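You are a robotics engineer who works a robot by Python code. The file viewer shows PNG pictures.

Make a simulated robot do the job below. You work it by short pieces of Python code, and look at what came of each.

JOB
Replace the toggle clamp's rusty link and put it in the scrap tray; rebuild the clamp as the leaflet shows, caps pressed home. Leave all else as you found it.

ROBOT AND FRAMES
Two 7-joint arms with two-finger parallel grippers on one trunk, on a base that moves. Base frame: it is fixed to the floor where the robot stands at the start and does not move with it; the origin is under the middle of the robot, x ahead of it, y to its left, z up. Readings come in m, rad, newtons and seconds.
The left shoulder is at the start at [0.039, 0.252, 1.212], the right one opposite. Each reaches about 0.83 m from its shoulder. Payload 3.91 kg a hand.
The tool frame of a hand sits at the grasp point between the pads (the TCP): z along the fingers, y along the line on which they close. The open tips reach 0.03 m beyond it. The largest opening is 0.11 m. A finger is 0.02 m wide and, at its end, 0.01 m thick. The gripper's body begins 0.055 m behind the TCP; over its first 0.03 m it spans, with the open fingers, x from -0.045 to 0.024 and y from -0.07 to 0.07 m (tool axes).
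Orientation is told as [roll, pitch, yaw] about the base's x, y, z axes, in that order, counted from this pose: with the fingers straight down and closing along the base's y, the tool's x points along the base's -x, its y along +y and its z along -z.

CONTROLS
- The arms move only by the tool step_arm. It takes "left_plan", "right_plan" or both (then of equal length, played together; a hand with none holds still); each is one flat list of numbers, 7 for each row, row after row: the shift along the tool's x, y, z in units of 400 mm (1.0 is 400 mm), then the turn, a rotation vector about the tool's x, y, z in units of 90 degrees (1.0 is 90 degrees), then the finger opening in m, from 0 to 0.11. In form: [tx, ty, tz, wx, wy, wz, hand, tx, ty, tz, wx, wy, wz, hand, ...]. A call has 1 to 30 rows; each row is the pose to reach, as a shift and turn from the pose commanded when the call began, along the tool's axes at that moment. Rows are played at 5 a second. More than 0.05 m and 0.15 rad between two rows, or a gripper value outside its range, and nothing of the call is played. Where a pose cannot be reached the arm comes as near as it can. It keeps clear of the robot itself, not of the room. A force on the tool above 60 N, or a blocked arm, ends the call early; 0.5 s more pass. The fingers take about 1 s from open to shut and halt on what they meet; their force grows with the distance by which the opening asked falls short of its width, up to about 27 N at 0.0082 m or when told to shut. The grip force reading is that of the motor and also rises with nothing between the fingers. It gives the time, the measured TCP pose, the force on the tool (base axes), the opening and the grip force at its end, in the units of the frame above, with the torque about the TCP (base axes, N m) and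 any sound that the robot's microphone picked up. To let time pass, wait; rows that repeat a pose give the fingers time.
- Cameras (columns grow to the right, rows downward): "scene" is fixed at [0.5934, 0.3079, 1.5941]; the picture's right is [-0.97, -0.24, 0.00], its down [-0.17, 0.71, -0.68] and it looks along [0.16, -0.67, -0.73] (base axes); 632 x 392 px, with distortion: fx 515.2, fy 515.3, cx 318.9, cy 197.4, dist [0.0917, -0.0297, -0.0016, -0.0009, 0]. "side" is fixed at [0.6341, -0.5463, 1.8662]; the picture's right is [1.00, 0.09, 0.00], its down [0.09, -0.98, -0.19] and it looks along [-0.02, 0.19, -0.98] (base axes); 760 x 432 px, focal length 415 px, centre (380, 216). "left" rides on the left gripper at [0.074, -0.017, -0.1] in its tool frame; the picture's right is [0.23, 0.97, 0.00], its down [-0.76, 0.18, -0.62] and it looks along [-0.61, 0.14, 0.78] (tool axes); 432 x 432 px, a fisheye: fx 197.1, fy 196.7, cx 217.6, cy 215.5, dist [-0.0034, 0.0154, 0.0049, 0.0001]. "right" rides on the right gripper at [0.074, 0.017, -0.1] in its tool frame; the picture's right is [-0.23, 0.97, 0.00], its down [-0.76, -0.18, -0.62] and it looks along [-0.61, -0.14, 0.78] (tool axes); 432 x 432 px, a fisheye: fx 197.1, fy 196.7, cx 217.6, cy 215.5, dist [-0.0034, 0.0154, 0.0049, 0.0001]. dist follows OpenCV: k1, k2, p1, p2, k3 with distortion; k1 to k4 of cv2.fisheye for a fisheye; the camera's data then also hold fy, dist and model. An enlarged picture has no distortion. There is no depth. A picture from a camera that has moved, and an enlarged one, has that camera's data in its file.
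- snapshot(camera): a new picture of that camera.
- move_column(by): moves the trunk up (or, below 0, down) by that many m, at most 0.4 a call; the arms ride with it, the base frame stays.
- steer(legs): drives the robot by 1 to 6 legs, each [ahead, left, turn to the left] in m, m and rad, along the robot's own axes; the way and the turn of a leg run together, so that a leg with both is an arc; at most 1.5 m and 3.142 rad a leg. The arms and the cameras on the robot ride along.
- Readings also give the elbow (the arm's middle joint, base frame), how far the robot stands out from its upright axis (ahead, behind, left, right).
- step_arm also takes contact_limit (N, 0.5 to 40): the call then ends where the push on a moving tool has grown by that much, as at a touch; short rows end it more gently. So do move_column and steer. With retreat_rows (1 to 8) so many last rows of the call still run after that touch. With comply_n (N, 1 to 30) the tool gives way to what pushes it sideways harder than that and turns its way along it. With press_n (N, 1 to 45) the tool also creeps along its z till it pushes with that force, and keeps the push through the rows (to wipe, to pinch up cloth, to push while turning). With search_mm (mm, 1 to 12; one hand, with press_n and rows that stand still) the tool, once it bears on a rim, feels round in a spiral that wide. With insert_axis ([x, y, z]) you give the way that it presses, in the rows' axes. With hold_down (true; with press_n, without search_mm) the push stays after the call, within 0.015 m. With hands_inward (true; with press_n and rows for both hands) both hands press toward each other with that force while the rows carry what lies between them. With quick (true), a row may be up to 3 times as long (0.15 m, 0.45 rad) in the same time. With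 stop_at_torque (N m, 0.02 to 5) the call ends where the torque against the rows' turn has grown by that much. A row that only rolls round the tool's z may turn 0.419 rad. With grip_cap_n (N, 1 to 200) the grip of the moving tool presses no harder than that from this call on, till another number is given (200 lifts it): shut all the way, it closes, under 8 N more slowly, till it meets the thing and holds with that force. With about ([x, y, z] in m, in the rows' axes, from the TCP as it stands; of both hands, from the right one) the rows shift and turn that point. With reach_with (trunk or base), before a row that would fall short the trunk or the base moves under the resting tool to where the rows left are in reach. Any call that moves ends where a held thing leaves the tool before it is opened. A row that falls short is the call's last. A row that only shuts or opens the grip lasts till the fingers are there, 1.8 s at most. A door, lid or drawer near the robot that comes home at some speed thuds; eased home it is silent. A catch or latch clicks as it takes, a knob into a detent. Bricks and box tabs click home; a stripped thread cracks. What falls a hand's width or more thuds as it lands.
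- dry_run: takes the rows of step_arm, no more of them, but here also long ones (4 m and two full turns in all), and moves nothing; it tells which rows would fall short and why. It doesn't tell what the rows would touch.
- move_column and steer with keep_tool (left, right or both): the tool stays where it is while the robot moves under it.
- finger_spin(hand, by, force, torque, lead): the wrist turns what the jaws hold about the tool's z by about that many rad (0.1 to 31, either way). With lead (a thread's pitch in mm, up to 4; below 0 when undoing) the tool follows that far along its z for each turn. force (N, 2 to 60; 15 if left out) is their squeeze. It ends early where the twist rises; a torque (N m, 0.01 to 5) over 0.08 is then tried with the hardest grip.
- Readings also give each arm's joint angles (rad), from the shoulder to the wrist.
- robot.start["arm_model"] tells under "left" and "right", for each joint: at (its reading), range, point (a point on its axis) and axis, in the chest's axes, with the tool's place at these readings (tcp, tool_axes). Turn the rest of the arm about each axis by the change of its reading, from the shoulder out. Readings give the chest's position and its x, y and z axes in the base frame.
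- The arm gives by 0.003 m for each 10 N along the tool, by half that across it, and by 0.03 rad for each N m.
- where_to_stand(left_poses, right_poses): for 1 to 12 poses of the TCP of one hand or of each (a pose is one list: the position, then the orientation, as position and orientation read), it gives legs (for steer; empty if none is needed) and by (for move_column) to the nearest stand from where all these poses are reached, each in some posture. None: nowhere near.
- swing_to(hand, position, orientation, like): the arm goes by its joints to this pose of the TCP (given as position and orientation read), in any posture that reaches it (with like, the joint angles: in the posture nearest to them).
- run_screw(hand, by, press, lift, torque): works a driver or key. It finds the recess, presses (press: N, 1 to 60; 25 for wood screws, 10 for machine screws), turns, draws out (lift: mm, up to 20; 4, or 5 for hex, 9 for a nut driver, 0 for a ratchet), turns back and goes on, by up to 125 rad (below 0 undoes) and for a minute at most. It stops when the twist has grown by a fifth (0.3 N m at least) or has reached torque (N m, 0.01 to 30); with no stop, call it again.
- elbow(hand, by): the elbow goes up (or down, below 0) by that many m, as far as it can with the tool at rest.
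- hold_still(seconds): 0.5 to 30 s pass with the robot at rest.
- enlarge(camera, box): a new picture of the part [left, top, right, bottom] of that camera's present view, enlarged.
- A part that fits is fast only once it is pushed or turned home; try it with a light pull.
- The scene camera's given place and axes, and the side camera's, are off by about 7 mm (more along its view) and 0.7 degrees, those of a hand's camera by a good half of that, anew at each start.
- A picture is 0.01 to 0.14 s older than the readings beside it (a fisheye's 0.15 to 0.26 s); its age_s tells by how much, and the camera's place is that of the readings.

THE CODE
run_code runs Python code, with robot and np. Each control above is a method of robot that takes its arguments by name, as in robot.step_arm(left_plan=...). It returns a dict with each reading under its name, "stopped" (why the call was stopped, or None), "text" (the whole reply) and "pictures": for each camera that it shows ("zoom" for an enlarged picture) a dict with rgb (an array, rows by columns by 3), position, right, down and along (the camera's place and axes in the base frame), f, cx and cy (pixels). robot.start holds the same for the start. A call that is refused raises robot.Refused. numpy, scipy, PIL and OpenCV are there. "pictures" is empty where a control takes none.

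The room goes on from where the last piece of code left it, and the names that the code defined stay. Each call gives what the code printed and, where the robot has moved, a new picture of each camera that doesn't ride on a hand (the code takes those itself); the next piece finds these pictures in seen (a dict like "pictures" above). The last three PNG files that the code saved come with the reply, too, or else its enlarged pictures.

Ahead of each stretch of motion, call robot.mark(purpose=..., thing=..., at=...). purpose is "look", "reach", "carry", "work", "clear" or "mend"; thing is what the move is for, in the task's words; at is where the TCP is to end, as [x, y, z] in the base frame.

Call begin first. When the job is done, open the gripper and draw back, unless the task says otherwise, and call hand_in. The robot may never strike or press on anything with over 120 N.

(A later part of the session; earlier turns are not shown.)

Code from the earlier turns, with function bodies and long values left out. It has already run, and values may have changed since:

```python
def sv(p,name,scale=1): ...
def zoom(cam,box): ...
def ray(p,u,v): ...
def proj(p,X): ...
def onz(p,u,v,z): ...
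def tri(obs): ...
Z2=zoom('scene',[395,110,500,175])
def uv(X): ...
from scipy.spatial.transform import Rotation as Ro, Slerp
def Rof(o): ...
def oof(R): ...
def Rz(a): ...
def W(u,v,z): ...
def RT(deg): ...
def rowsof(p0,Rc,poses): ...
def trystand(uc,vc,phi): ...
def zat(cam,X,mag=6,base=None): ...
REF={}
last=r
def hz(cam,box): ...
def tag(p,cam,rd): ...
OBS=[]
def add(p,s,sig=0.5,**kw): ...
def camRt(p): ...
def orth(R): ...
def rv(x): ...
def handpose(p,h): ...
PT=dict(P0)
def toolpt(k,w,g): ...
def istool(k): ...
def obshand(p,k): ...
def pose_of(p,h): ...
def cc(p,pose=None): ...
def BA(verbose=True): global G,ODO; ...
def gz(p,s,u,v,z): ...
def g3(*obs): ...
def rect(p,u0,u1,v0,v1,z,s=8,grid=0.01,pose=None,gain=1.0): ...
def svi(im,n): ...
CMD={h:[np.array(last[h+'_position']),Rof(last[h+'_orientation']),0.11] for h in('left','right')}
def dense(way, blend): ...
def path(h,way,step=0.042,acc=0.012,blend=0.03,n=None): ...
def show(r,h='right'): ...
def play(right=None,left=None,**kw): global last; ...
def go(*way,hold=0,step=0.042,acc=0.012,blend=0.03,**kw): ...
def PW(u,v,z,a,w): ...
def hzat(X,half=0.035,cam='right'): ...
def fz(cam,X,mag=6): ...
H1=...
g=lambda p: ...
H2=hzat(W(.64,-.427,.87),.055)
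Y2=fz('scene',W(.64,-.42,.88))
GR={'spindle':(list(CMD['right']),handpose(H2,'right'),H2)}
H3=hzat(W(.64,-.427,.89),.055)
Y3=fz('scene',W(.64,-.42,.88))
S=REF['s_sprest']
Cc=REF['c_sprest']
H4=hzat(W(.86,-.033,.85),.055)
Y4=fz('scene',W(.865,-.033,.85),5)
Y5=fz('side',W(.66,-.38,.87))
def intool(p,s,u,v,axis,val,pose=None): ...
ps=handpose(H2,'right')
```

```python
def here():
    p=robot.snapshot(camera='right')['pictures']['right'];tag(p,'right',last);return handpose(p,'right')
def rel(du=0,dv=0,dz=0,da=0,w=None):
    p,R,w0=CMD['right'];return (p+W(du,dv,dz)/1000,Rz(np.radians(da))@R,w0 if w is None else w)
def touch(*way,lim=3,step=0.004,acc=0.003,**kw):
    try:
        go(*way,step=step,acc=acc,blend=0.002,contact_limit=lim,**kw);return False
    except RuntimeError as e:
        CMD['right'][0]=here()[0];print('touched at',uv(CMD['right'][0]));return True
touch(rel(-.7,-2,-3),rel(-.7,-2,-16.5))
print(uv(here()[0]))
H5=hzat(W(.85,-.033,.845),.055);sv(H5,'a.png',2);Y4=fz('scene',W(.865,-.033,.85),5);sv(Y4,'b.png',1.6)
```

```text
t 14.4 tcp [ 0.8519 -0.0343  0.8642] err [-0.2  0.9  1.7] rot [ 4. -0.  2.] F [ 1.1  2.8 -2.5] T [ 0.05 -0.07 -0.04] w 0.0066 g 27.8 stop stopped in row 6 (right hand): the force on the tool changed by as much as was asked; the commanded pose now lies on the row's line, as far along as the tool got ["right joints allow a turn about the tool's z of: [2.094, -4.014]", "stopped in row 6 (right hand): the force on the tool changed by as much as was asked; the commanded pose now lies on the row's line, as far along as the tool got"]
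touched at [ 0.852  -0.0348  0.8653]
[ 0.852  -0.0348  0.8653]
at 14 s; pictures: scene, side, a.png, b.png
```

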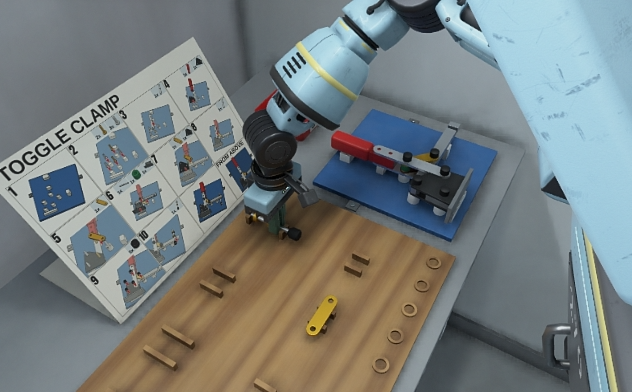

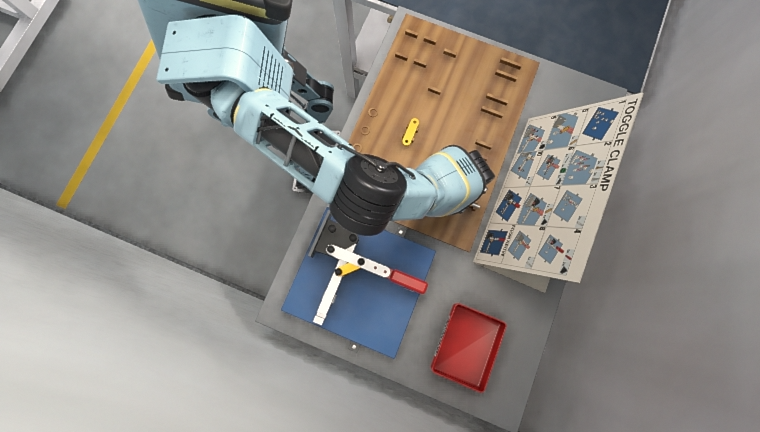

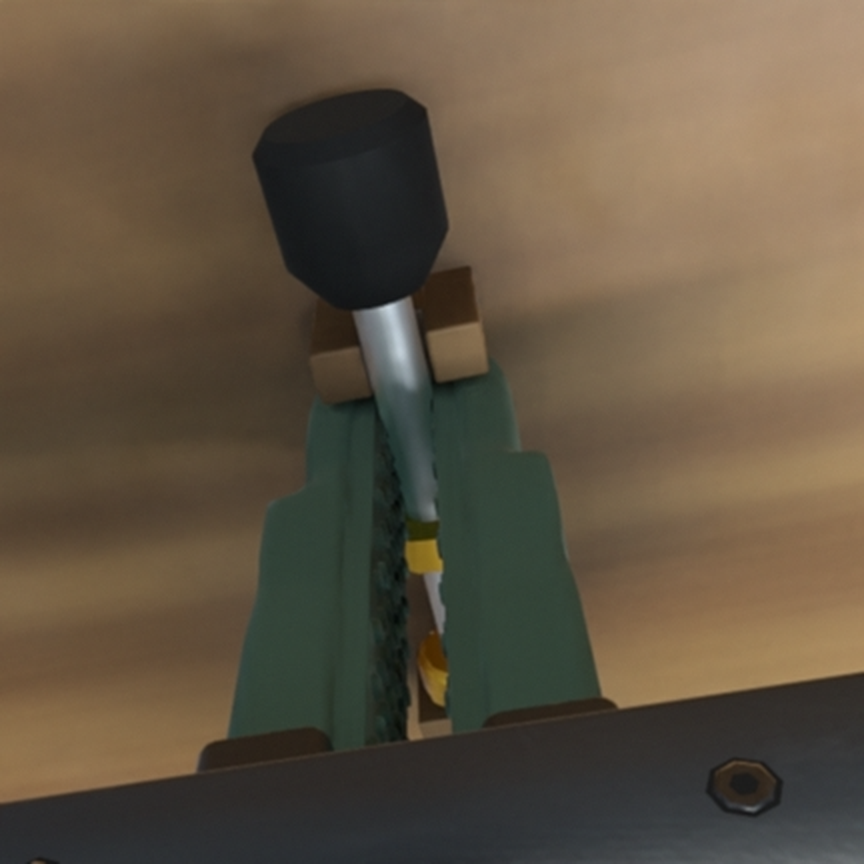

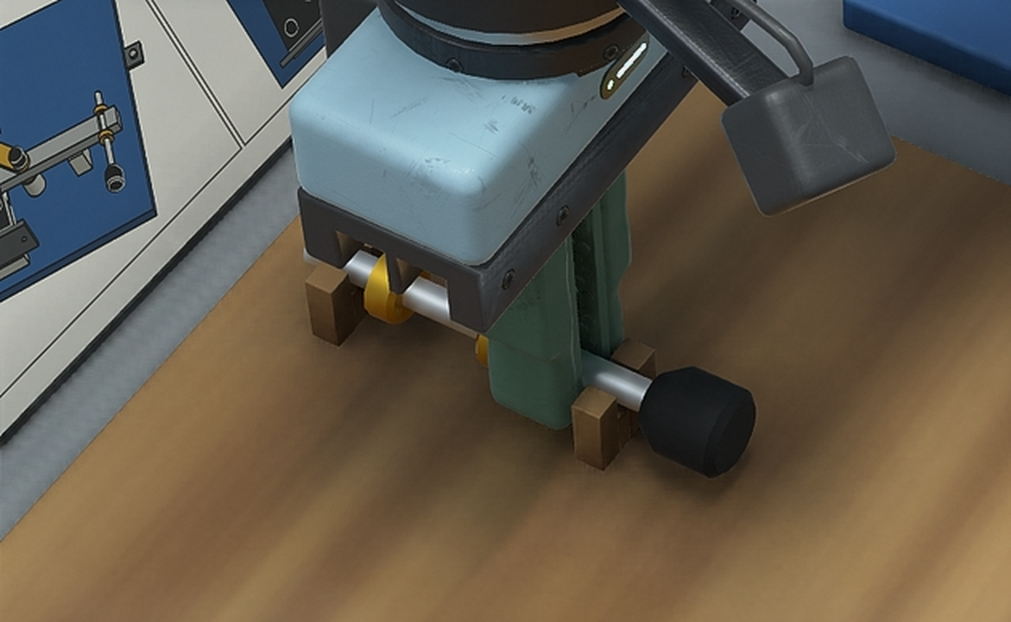

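```python
OBS[:]=[o for o in OBS if not(o[0] is H1 and istool(o[1]))]
add(H3,2,Tpm=(334,291),Tpp=(403,274));add(H4,2.5,Tpm=(476,418),Tpp=(562,399))
add(H2,2,w1=(667,379),w2=(806,354));add(H3,2,w1=(629,312),w2=(756,289))
add(H1,2.5,w3=(763,405),w4=(898,377));add(H2,2,w3=(631,283),w4=(752,260));add(H3,2,w3=(596,233),w4=(708,211))
BA(['A','B','C','D','E','e1','e3','k1','bc'])
def touch(*way,lim=3,step=0.004,acc=0.003,**kw):
    try:
        go(*way,step=step,acc=acc,blend=0.002,contact_limit=lim,**kw);return False
    except RuntimeError as e:
        CMD['right'][0]=CMD['right'][0].copy();CMD['right'][0][2]=here()[0][2];print('touched at',uv(CMD['right'][0]));return True
def show(r,h='right'):
    P=np.array(r[h+'_position']);F=np.array(r[h+'_force']);R=Rof(r[h+'_orientation'])
    print('t',r['time_s'],'tcp',uv(P),'err',(uv(P-CMD[h][0])*1000).round(1),'rot',(uv(Ro.from_matrix(R@CMD[h][1].T).as_rotvec())*1000).round(0),'F',uv(F).round(1),'T',uv(np.array(r[h+'_ft_torque'])).round(2),'w',r[h+'_width'],'g',r[h+'_finger_force'],[l[:110] for l in r['text'].split('\n') if not l.startswith(('time_s','left_','right_','trunk','robot x','stands','chest','right joints'))])
CMD['right'][0]=W(.8521,-.0352,.8648)
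robot.mark(purpose='clear',thing='spindle of the toggle clamp',at=W(.852,-.0338,.864).tolist())
play(right=[PW(.852,-.0338,.864,-.3,0),PW(.852,-.0338,.864,-.3,.026)])
GR['spindle_rest']=(list(CMD['right']),here())
e=uv(PT['D'])
robot.mark(purpose='reach',thing='cap',at=W(e[0],e[1],.918).tolist())
go(PW(.852,-.0338,.95,0,.03),PW(e[0],e[1],.975,0,.034),PW(e[0],e[1],.945,0,.034),blend=0.04,acc=0.01,hold=2)
H6=hzat(W(.67,-.275,.89),.06);sv(H6,'a.png',2.5);Y6=fz('scene',W(.68,-.275,.89));sv(Y6,'b.png',2)
print(uv(here()[0]))
```

```text
cost 113.7 rms 0.77 [('right', 1.7, 'Tpm', array([-5. , -1.7])), ('scene', 0.0, 'e4', array([-3.8,  0.1]))]
scene [  2.   -4.3 -14.2  -3.4  15.2  10.2] [1.2 1.  2.2 1.2 1.3 1.4]
side [ 1.9  2.7  2.6 -2.9  2.3  0.6] [1.9 1.8 2.1 1.8 2.  0.9]
left [ 4.6  0.6  0.2 -8.2  0.2 -4.6] [0.4 0.3 1.9 2.1 1.8 1.4]
right [ 6.1 -2.2 -4.7 -1.1  5.  -5.8] [0.3 0.2 1.9 1.7 1.5 1.1]
G [  9.58   1.49  32.51   5.53  16.1  -46.86] [0.06 0.1  1.9  0.07 1.29 2.13] odo [-10.8  -3.    1. ]
A [ 0.6041 -0.229   0.8918] [0.3 0.3 1.9]
B [ 0.6591 -0.2314  0.8918] [0.3 0.3 1.9]
C [ 0.6217 -0.276   0.8973] [0.3 0.3 1.9]
D [ 0.6985 -0.2765  0.8972] [0.3 0.3 1.9]
E [ 0.6584 -0.3181  0.8919] [0.3 0.3 1.9]
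bc [ 0.5403 -0.145   0.8235] [0.4 0.3 2. ]
e1 [ 0.6465 -0.4457  0.8747] [0.4 0.3 1.9]
e3 [ 0.6466 -0.4213  0.8747] [0.4 0.3 1.9]
k1 [ 0.6694 -0.0482  0.8398] [0.5 0.4 2.1]
('left', 0.0) [-0.   0.3 -0.   1.  -0.  -0.6]
('right', 0.0) [ 1.   0.3  0.1  0.6 -1.1 -0.1]
('right', 1.7) [-0.2  0.1  0.1  0.3  1.1  1.3]
('left', 1.7) [ 0.2 -0.1 -0.1 -0.2 -0.4 -0.5]
('left', 1.9) [-0.3  0.1  0.  -0.1 -0.1 -0.1]
('right', 1.9) [-0.5 -0.   0.   0.  -0.1  0.2]
('right', 4.9) [-0.1 -0.1 -0.1 -0.2  0.5  0.1]
('right', 8.6) [-0.1 -0.2 -0.2 -0.   0.   0. ]
('right', 12.6) [ 0.  0. -0.  0. -0. -0.]
('right', 6.9) [ 0.2 -0.4  0.2 -0.3 -0.  -0.1]
t 15.2 tcp [ 0.8519 -0.0347  0.8641] err [-0.1 -0.9  0.1] rot [ 4. -0.  2.] F [-0.1 -0.7  0. ] T [ 0.02 -0.    0.03] w 0.0258 g 0.2 []
t 18.7 tcp [ 0.6996 -0.2778  0.9469] err [ 1.1 -1.3  1.9] rot [-3.  0. -0.] F [ 0.1  0.4 -0.2] T [ 0.02 -0.03 -0.01] w 0.0329 g 0.0 []
[ 0.6994 -0.2774  0.947 ]
at 19 s; pictures: scene, side, a.png, b.png
```

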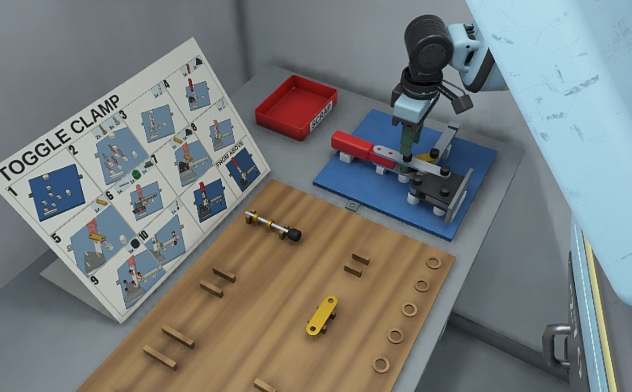

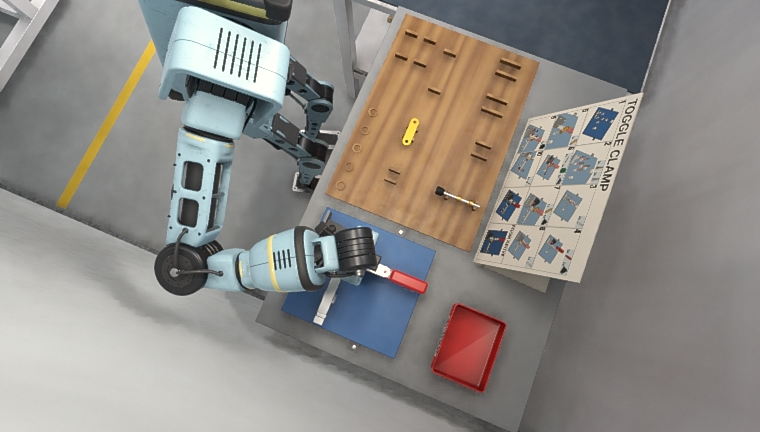

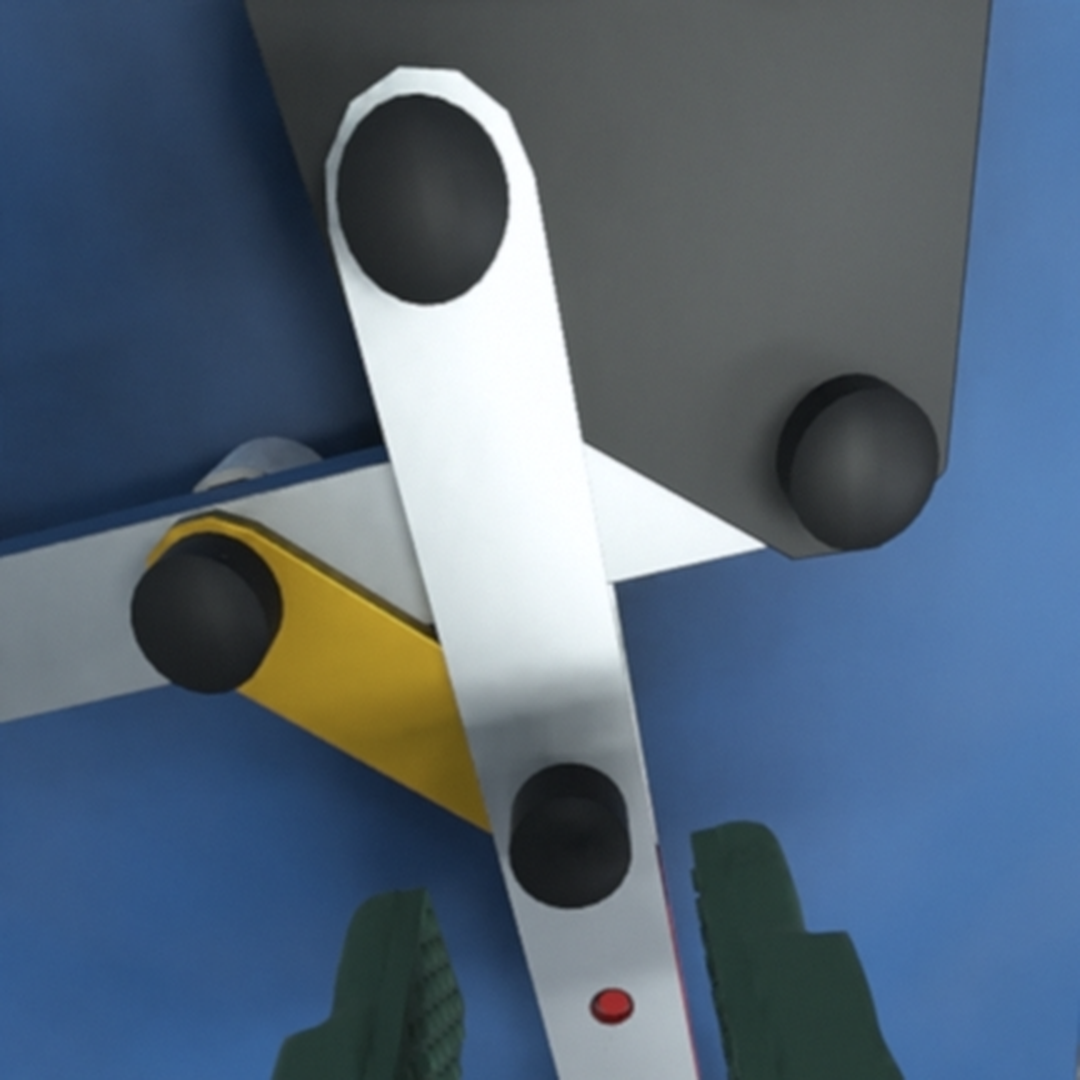

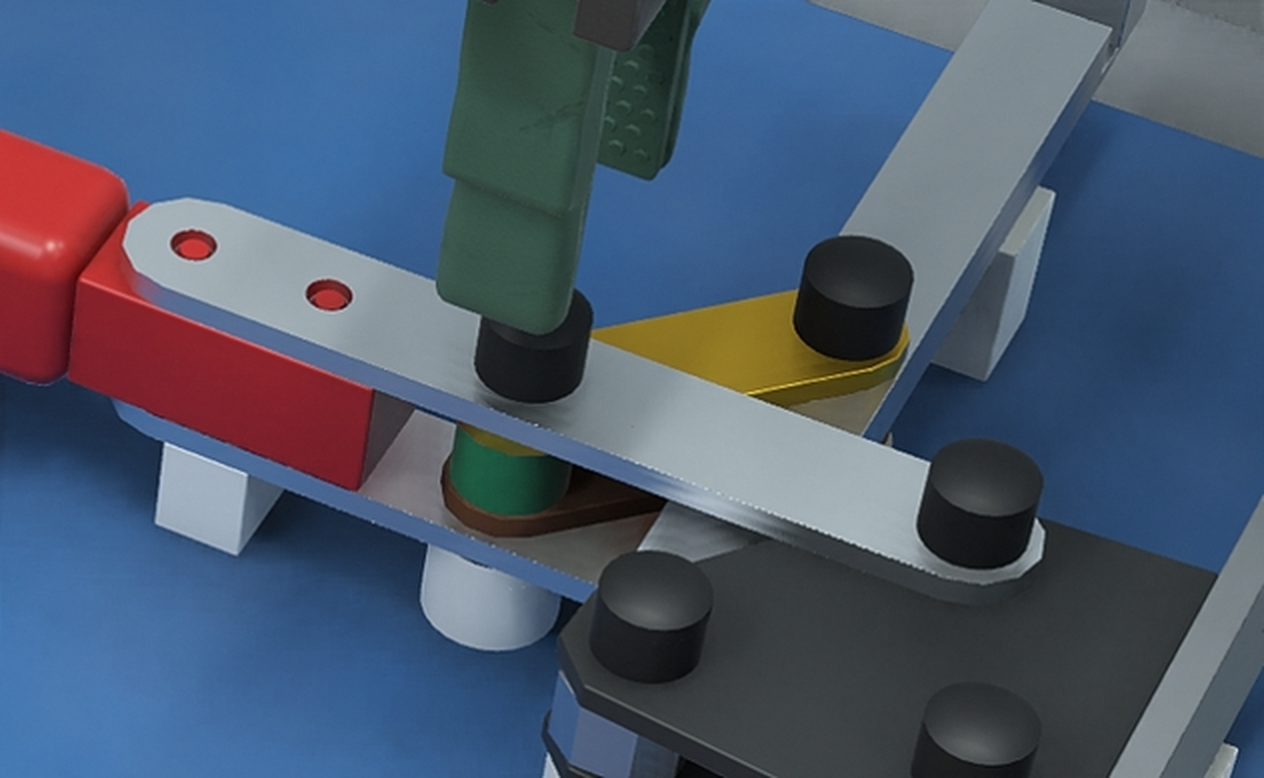

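```python
OBS[:]=[o for o in OBS if not((o[0] is H3 or o[0] is H4) and istool(o[1])) and not (o[0] is Z2 and o[1]=='e4')]
add(H6,2.5,Tpm=(426,889),Tpp=(692,834),C=(423,203),B=(864,471),E=(199,624),p1=(612,1006),ch3=(845,551))
OBS.pop()
add(Y6,2,p1=(329,295),p2=(193,245),E=(858,272),C=(987,477),B=(655,591),A=(982,723))
BA(['A','B','C','D','E','p1','ch1','k1','bc'])
```

```text
cost 99.9 rms 0.68 [('left', 0.0, 'bc', array([-0. , -3.1]))]
scene [  2.2  -4.6 -15.4  -2.6  15.4  10. ] [1.2 1.  2.2 1.2 1.2 1.3]
side [ 2.6  1.3  1.9 -2.   1.8  0.5] [1.8 1.6 2.1 1.7 1.9 0.9]
left [ 3.6  1.2  0.7 -6.2 -1.4 -4.8] [0.4 0.3 1.9 2.  1.8 1.4]
right [ 5.6 -2.8 -4.7  0.   5.8 -5.7] [0.3 0.2 1.9 1.6 1.3 1. ]
G [  9.45   0.84  31.69   5.51  18.02 -48.2 ] [0.07 0.15 1.87 0.07 1.3  2.1 ] odo [-11.1  -3.2   1. ]
A [ 0.6044 -0.2296  0.8915] [0.3 0.3 1.9]
B [ 0.6593 -0.2319  0.8913] [0.3 0.3 1.9]
C [ 0.622  -0.2766  0.8968] [0.3 0.3 1.9]
D [ 0.6989 -0.277   0.8968] [0.3 0.3 1.9]
E [ 0.6586 -0.3186  0.8915] [0.3 0.3 1.9]
bc [ 0.5406 -0.1455  0.8232] [0.4 0.3 1.9]
ch1 [ 0.5858 -0.2098  0.8792] [0.3 0.3 1.9]
k1 [ 0.6696 -0.0488  0.8397] [0.5 0.4 2.1]
p1 [ 0.7348 -0.2772  0.8843] [0.3 0.3 1.9]
('left', 0.0) [-0.1  0.2  0.1  0.8 -0.  -0.8]
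('right', 0.0) [ 0.8  0.1  0.   0.4 -1.  -0.4]
('right', 1.7) [-0.2  0.1 -0.1 -0.1  0.8  1. ]
('left', 1.7) [ 0.2 -0.1  0.  -0.2 -0.3 -0.3]
('left', 1.9) [-0.2  0.1  0.1 -0.1 -0.1 -0.1]
('right', 1.9) [-0.4 -0.   0.   0.  -0.1  0.2]
('right', 4.9) [-0.1 -0.  -0.2 -0.3  0.5  0.1]
('right', 6.9) [ 0.1 -0.3  0.1 -0.3 -0.  -0.1]
('right', 8.6) [-0.2 -0.1 -0.2 -0.   0.   0.1]
('right', 18.7) [0.4 0.1 0.3 0.  0.1 0.1]
at 19 s; pictures: none, as the robot has not moved
```

```python
PIN={k:uv(PT[k]) for k in 'ABCDE'}
def capz(k): return PIN[k][2]+0.0212
e=PIN['D']
robot.mark(purpose='reach',thing='cap',at=W(e[0],e[1],capz('D')).tolist())
play(right=path('right',[PW(e[0],e[1],capz('D'),0,.034)],acc=0.008)+[PW(e[0],e[1],capz('D'),0,0)])
HC={};HC['D']=hzat(W(*e),.045);GR['D']=(list(CMD['right']),here());sv(HC['D'],'a.png',2);Y7=fz('scene',W(.68,-.275,.89));sv(Y7,'b.png',1.6)
robot.mark(purpose='work',thing='cap',at=W(e[0],e[1],capz('D')+.02).tolist())
touch(rel(0,0,4),lim=25)
Y8=fz('scene',W(.68,-.275,.89));sv(Y8,'c.png',1.6)
```

```text
t 20.3 tcp [ 0.6984 -0.277   0.9209] err [-0.5 -0.   2.9] rot [-2. -1. -2.] F [-0.5  0.6  0.9] T [-0.01 -0.02 -0.03] w 0.0169 g 27.3 []
t 21.1 tcp [ 0.6983 -0.2771  0.9211] err [-0.6 -0.1 -0.9] rot [ 0.  1. -2.] F [ 0.1  0.7 -7.6] T [-0.01 -0.03  0.  ] w 0.0169 g 27.4 []
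at 21 s; pictures: scene, side, a.png, b.png, c.png
```

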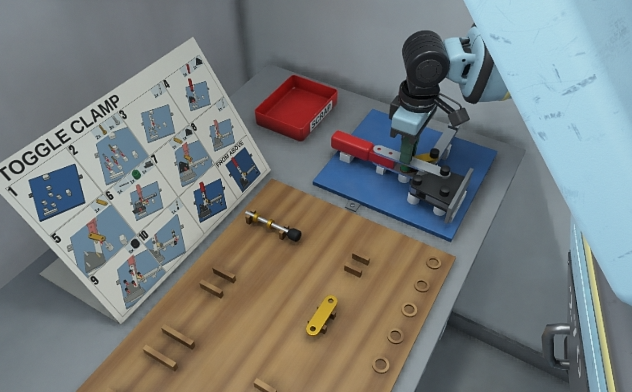

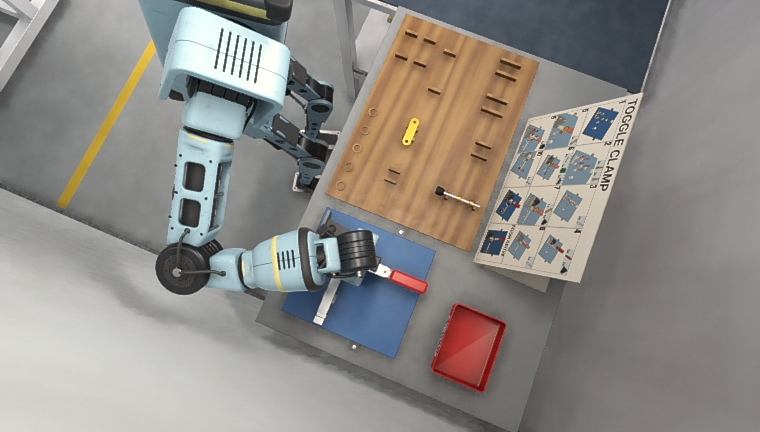

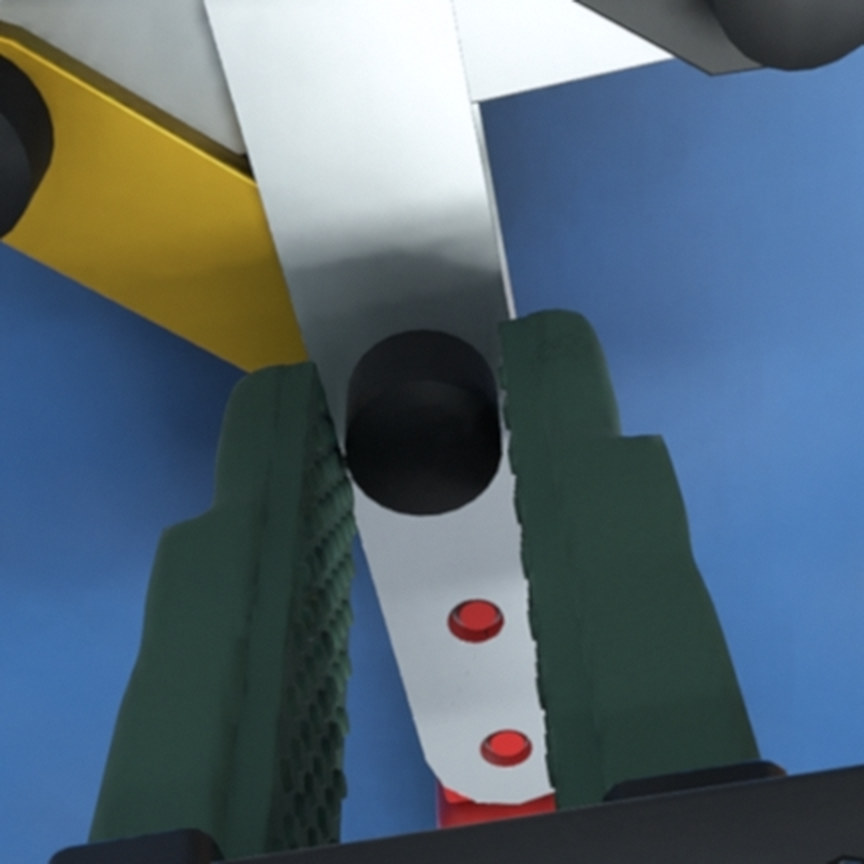

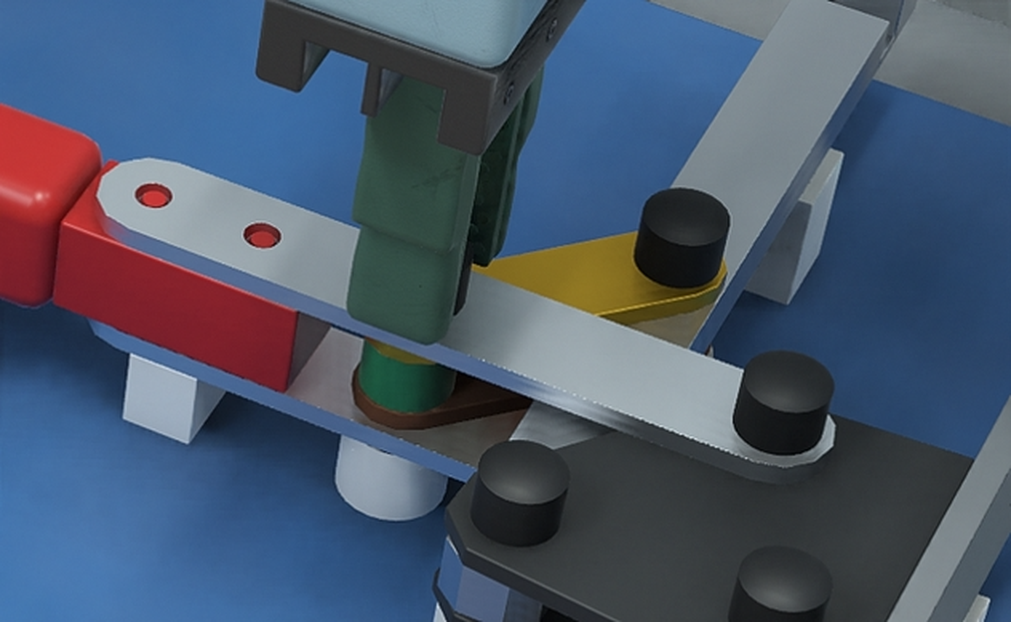

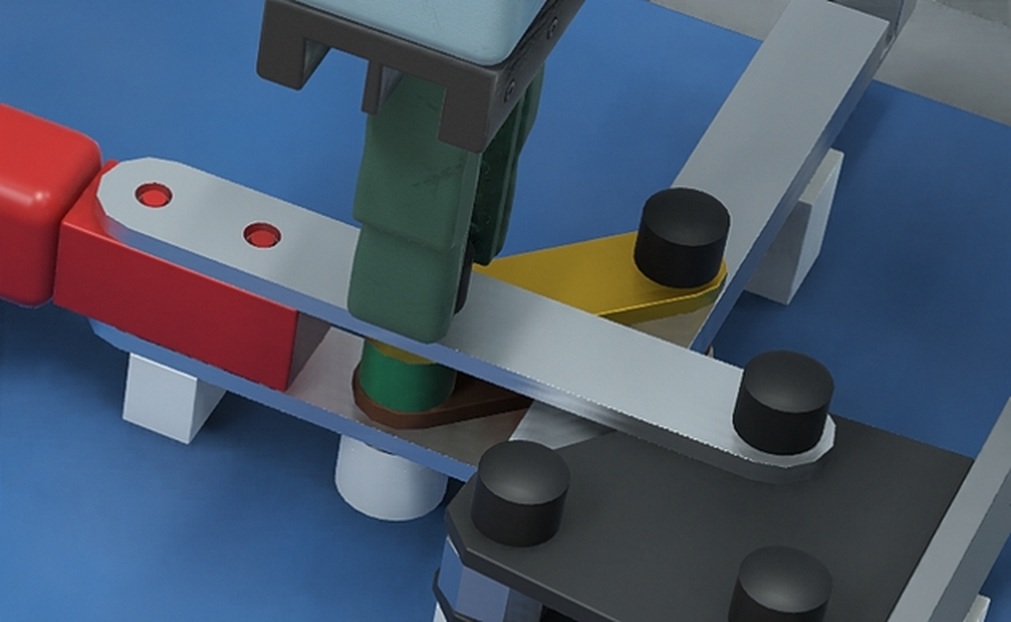

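```python
CMD['right'][0]=CMD['right'][0]+W(0,0,.0022)
touch(rel(0,0,17),lim=20,step=0.005)
Y8=fz('scene',W(.68,-.275,.89));sv(Y8,'b.png',1.6);H7=hzat(W(e[0],e[1],.905),.045);sv(H7,'a.png',2)
```

```text
t 22.4 tcp [ 0.7004 -0.2772  0.9408] err [ 1.5 -0.2 -0.4] rot [-0. -1. -2.] F [-1.1  0.7 -0.1] T [ 0.01 -0.03 -0.01] w 0.0169 g 27.0 ['heard: pop']
at 22 s; pictures: scene, side, b.png, a.png
```

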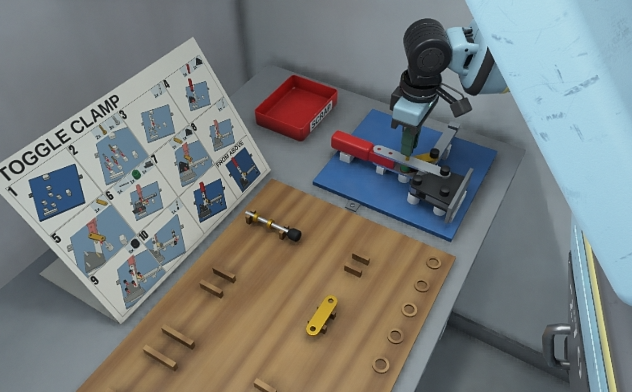

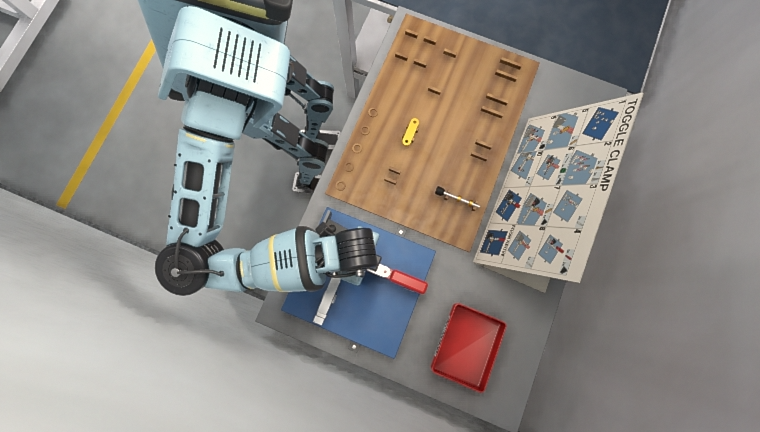

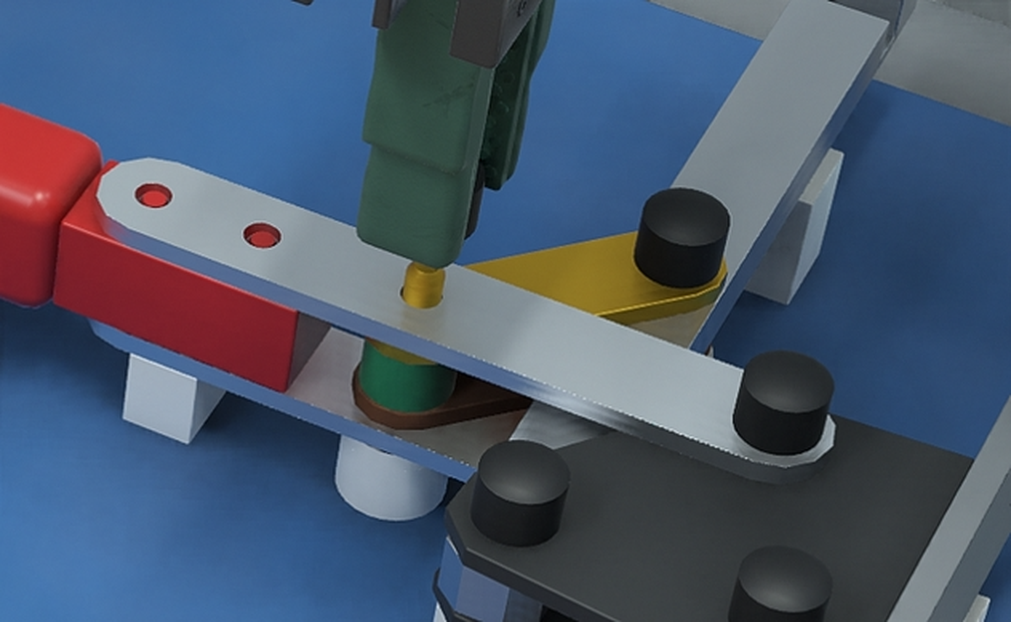

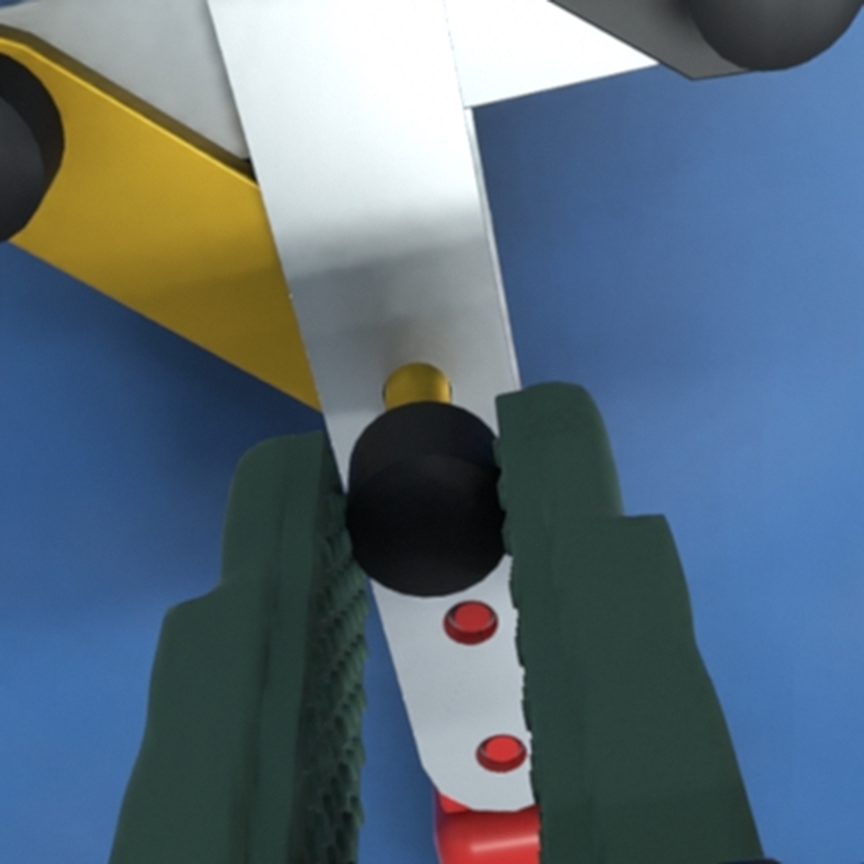

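```python
SPOT={'D':(.78,-.115),'C':(.745,-.115),'E':(.71,-.115),'B':(.675,-.115),'A':(.64,-.115)}
s=SPOT['D']
robot.mark(purpose='carry',thing='cap',at=W(s[0],s[1],.8585).tolist())
ps=path('right',[PW(e[0]+.003,e[1]+.005,.955,0,0),PW(s[0],s[1],.935,0,0),PW(s[0],s[1],.8605,0,0)],acc=0.01,blend=0.04)
play(right=ps+[PW(s[0],s[1],.8585,0,0)]*2)
Y8=fz('scene',W(s[0],s[1],.84));sv(Y8,'b.png',1.6);H7=hzat(W(s[0],s[1],.83),.045);sv(H7,'a.png',2);print(uv(here()[0]))
```

```text
t 25.4 tcp [ 0.7804 -0.1137  0.8596] err [0.4 1.3 1.1] rot [-1. -2. -3.] F [1.4 0.6 2. ] T [ 0.06 -0.   -0.03] w 0.0169 g 27.3 []
[ 0.78   -0.1137  0.8594]
at 25 s; pictures: scene, side, b.png, a.png
```

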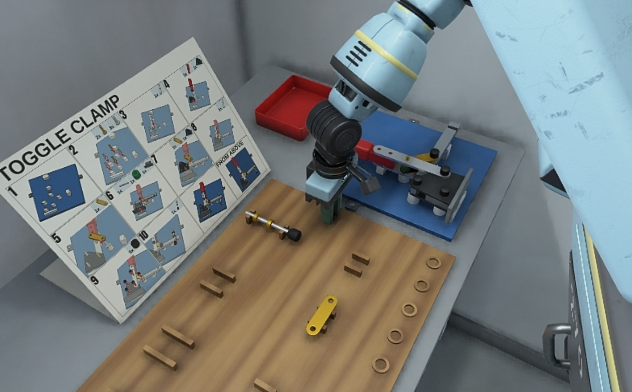

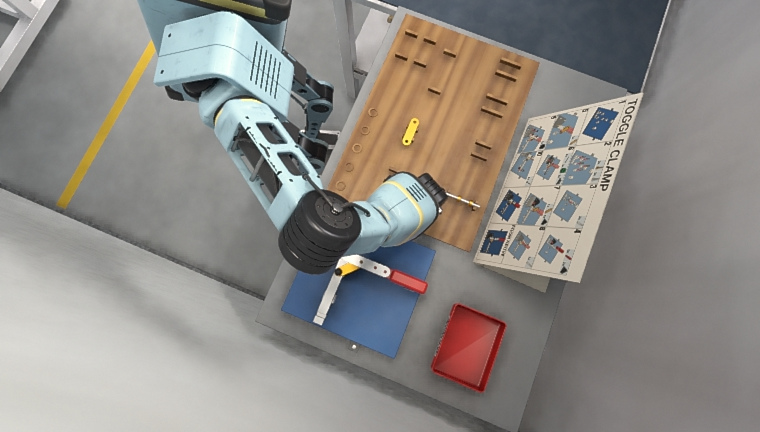

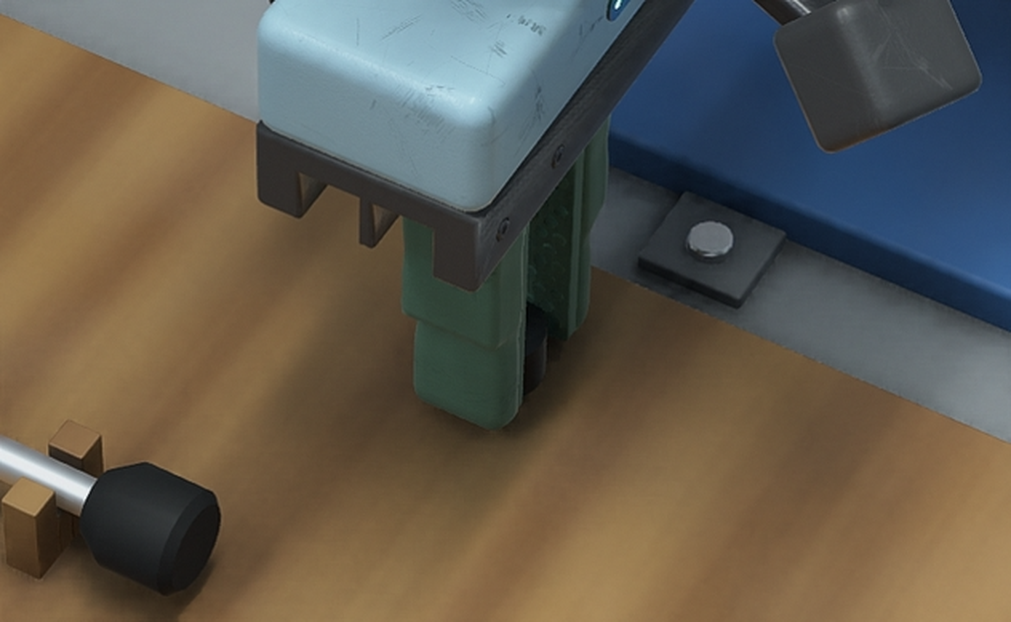

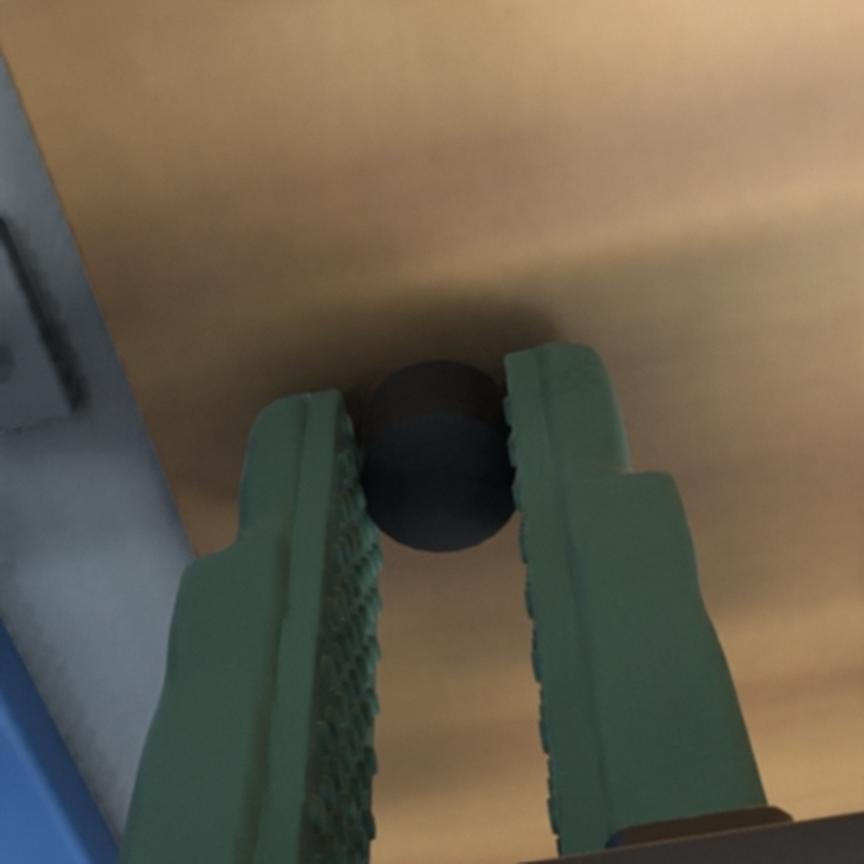

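```python
def capz(k): return PIN[k][2]+0.0222
PUT={}
def release(name,thing,w):
    PUT[name]=(list(CMD['right']),here())
    robot.mark(purpose='clear',thing=thing,at=CMD['right'][0].tolist());play(right=[rel(w=w)])
def capoff(k):
    e=PIN[k];s=SPOT[k];z=capz(k);c=uv(CMD['right'][0]);w=.029
    robot.mark(purpose='reach',thing='cap',at=W(e[0],e[1],z).tolist())
    ps=path('right',[PW(c[0],c[1],.945,0,w),PW(e[0],e[1],.97,0,w),PW(e[0],e[1],z,0,w)],acc=0.008,blend=0.035)
    r=play(right=ps+[ps[-1],PW(e[0],e[1],z,0,0)])
    assert .0155<r['right_width']<.0185 and np.linalg.norm(r['right_force'])<9
    GR[k]=(list(CMD['right']),here())
    robot.mark(purpose='work',thing='cap',at=W(e[0],e[1],z+.02).tolist())
    assert not touch(rel(0,0,20),lim=25,step=0.005)
    assert last['right_width']>.0155 and 'pop' in last['text']
    HC[k]=hzat(CMD['right'][0]-W(0,0,.035),.035)
    robot.mark(purpose='carry',thing='cap',at=W(s[0],s[1],.8572).tolist())
    ps=path('right',[PW(e[0],e[1]+.005,.958,0,0),PW(s[0],s[1],.945,0,0),PW(s[0],s[1],.8592,0,0)],acc=0.01,blend=0.04)
    r=play(right=ps+[PW(s[0],s[1],.8572,0,0)])
    assert r['right_force'][2]<10
    release(k,'cap',w)
HC['D']=H7
release('D','cap',.029)
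capoff('C')
sv(HC['C'],'a.png',1.6);sv(fz('scene',W(.68,-.2,.86),3),'b.png',1.6)
```

```text
t 26.1 tcp [ 0.7804 -0.114   0.8586] err [0.4 1.  0.1] rot [-1. -2. -3.] F [-0.4  0.2  0. ] T [ 0.    0.03 -0.02] w 0.0292 g 0.1 []
t 30.2 tcp [ 0.6218 -0.2763  0.9185] err [-0.2  0.3 -0.5] rot [2. 3. 1.] F [-0.8 -0.8  0.2] T [-0.01 -0.01  0.  ] w 0.0175 g 27.4 []
t 31.8 tcp [ 0.6222 -0.277   0.938 ] err [ 0.2 -0.4 -1. ] rot [2. 3. 1.] F [ 0.2 -0.4  0.7] T [-0.03 -0.01 -0.05] w 0.0175 g 26.9 ['heard: pop']
t 34.6 tcp [ 0.7442 -0.1157  0.858 ] err [-0.8 -0.7  0.8] rot [1. 3. 1.] F [-0.5 -0.4  3.6] T [-0.02  0.06  0.01] w 0.0175 g 27.0 []
t 35.3 tcp [ 0.746  -0.1161  0.8562] err [ 1.  -1.1 -1. ] rot [1. 3. 1.] F [-0.1 -0.9  0. ] T [-0.02  0.02  0.03] w 0.0291 g 0.0 []
at 35 s; pictures: scene, side, a.png, b.png
```

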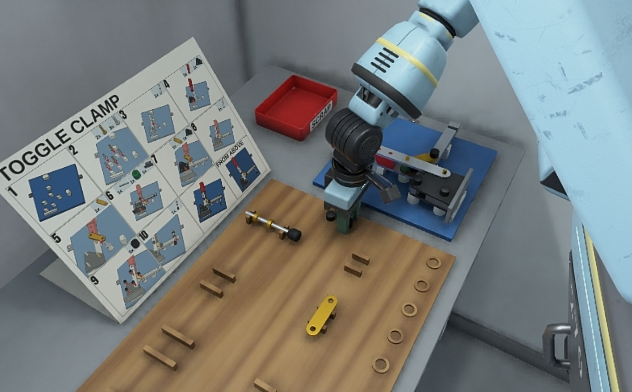

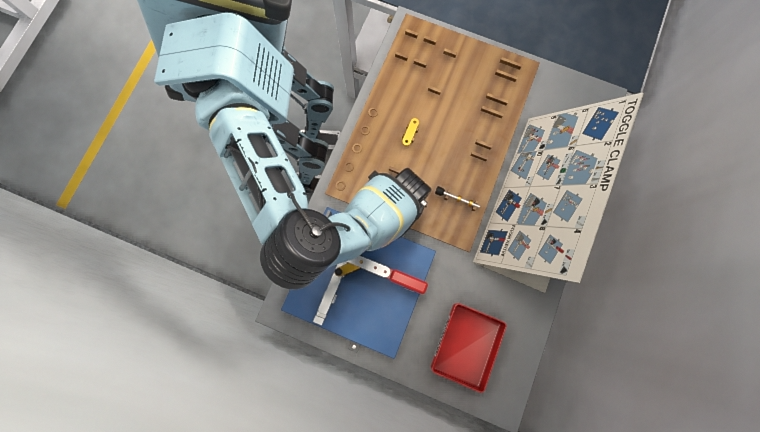

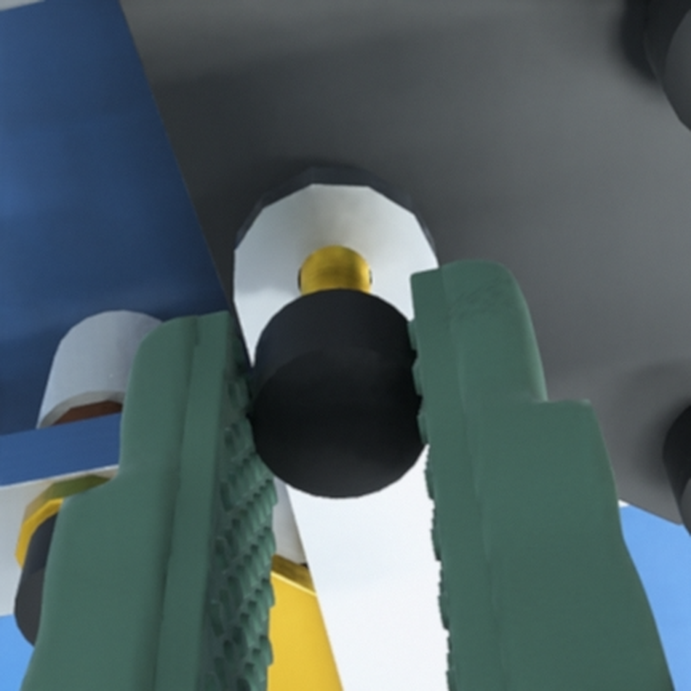

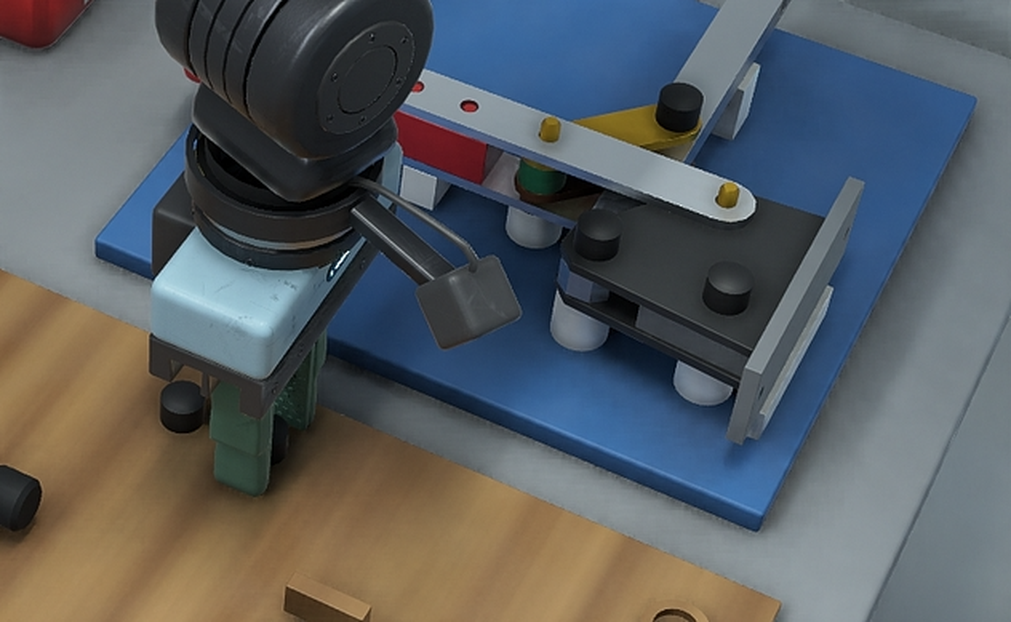

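```python
for k in 'EBA': capoff(k)
svi(np.hstack([HC[k]['rgb'] for k in 'EBA']),'a.png');Y9=fz('scene',W(.665,-.27,.885),4.5);sv(Y9,'b.png',2)
```

```text
t 38.9 tcp [ 0.6589 -0.3188  0.9134] err [ 0.3 -0.2 -0.3] rot [2. 3. 1.] F [ 0.1 -1.   0.3] T [0.   0.02 0.01] w 0.0172 g 26.9 []
t 40.6 tcp [ 0.6577 -0.3186  0.9344] err [-0.9 -0.   0.7] rot [2. 3. 1.] F [ 0.2 -0.4 -0.1] T [ 0.01 -0.03 -0.03] w 0.0172 g 27.0 ['heard: pop']
t 43.5 tcp [ 0.7107 -0.1144  0.8577] err [0.7 0.6 0.5] rot [2. 1. 1.] F [-1.4 -0.9  6.9] T [0.04 0.05 0.  ] w 0.0172 g 26.7 []
t 44.5 tcp [ 0.7109 -0.1143  0.8577] err [0.9 0.7 0.5] rot [2. 3. 1.] F [ 0.  -0.8  0.4] T [0.   0.   0.03] w 0.0291 g 0.1 []
t 47.8 tcp [ 0.6588 -0.2326  0.9134] err [-0.5 -0.7 -0.1] rot [1. 3. 1.] F [0.1 0.6 0.6] T [-0.01 -0.    0.  ] w 0.0173 g 27.7 []
t 49.4 tcp [ 0.6593 -0.2328  0.9337] err [-0.  -0.9  0.2] rot [2. 3. 1.] F [ 0.1 -0.8  0. ] T [-0.01  0.01  0.02] w 0.0173 g 27.7 ['heard: pop']
t 51.5 tcp [ 0.6754 -0.1124  0.8576] err [0.4 2.6 0.4] rot [1. 3. 1.] F [-0.3  0.   1.2] T [-0.01  0.03  0.01] w 0.0173 g 26.7 []
t 52.1 tcp [ 0.6742 -0.114   0.8577] err [-0.8  1.   0.5] rot [1. 3. 1.] F [-0.2  0.2  0.1] T [-0.01 -0.   -0.05] w 0.0294 g 0.0 []
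t 55.5 tcp [ 0.6045 -0.2295  0.9125] err [ 0.1  0.1 -1.2] rot [1. 3. 1.] F [-0.   0.1  0. ] T [-0.    0.01  0.01] w 0.0169 g 27.2 []
t 57.0 tcp [ 0.6051 -0.2307  0.9328] err [ 0.7 -1.1 -0.9] rot [1. 3. 1.] F [-0.5  0.2 -0.1] T [ 0.02  0.01 -0.03] w 0.0169 g 26.9 ['heard: pop']
t 59.4 tcp [ 0.6393 -0.1146  0.8564] err [-0.7  0.4 -0.8] rot [1. 3. 1.] F [-1.  -0.3  2.2] T [-0.02  0.03  0.03] w 0.0169 g 27.0 []
t 60.0 tcp [ 0.6394 -0.1146  0.8564] err [-0.6  0.4 -0.8] rot [1. 3. 1.] F [ 0.  -0.4  0.3] T [0.03 0.01 0.01] w 0.029 g 0.0 []
at 60 s; pictures: scene, side, a.png, b.png
```

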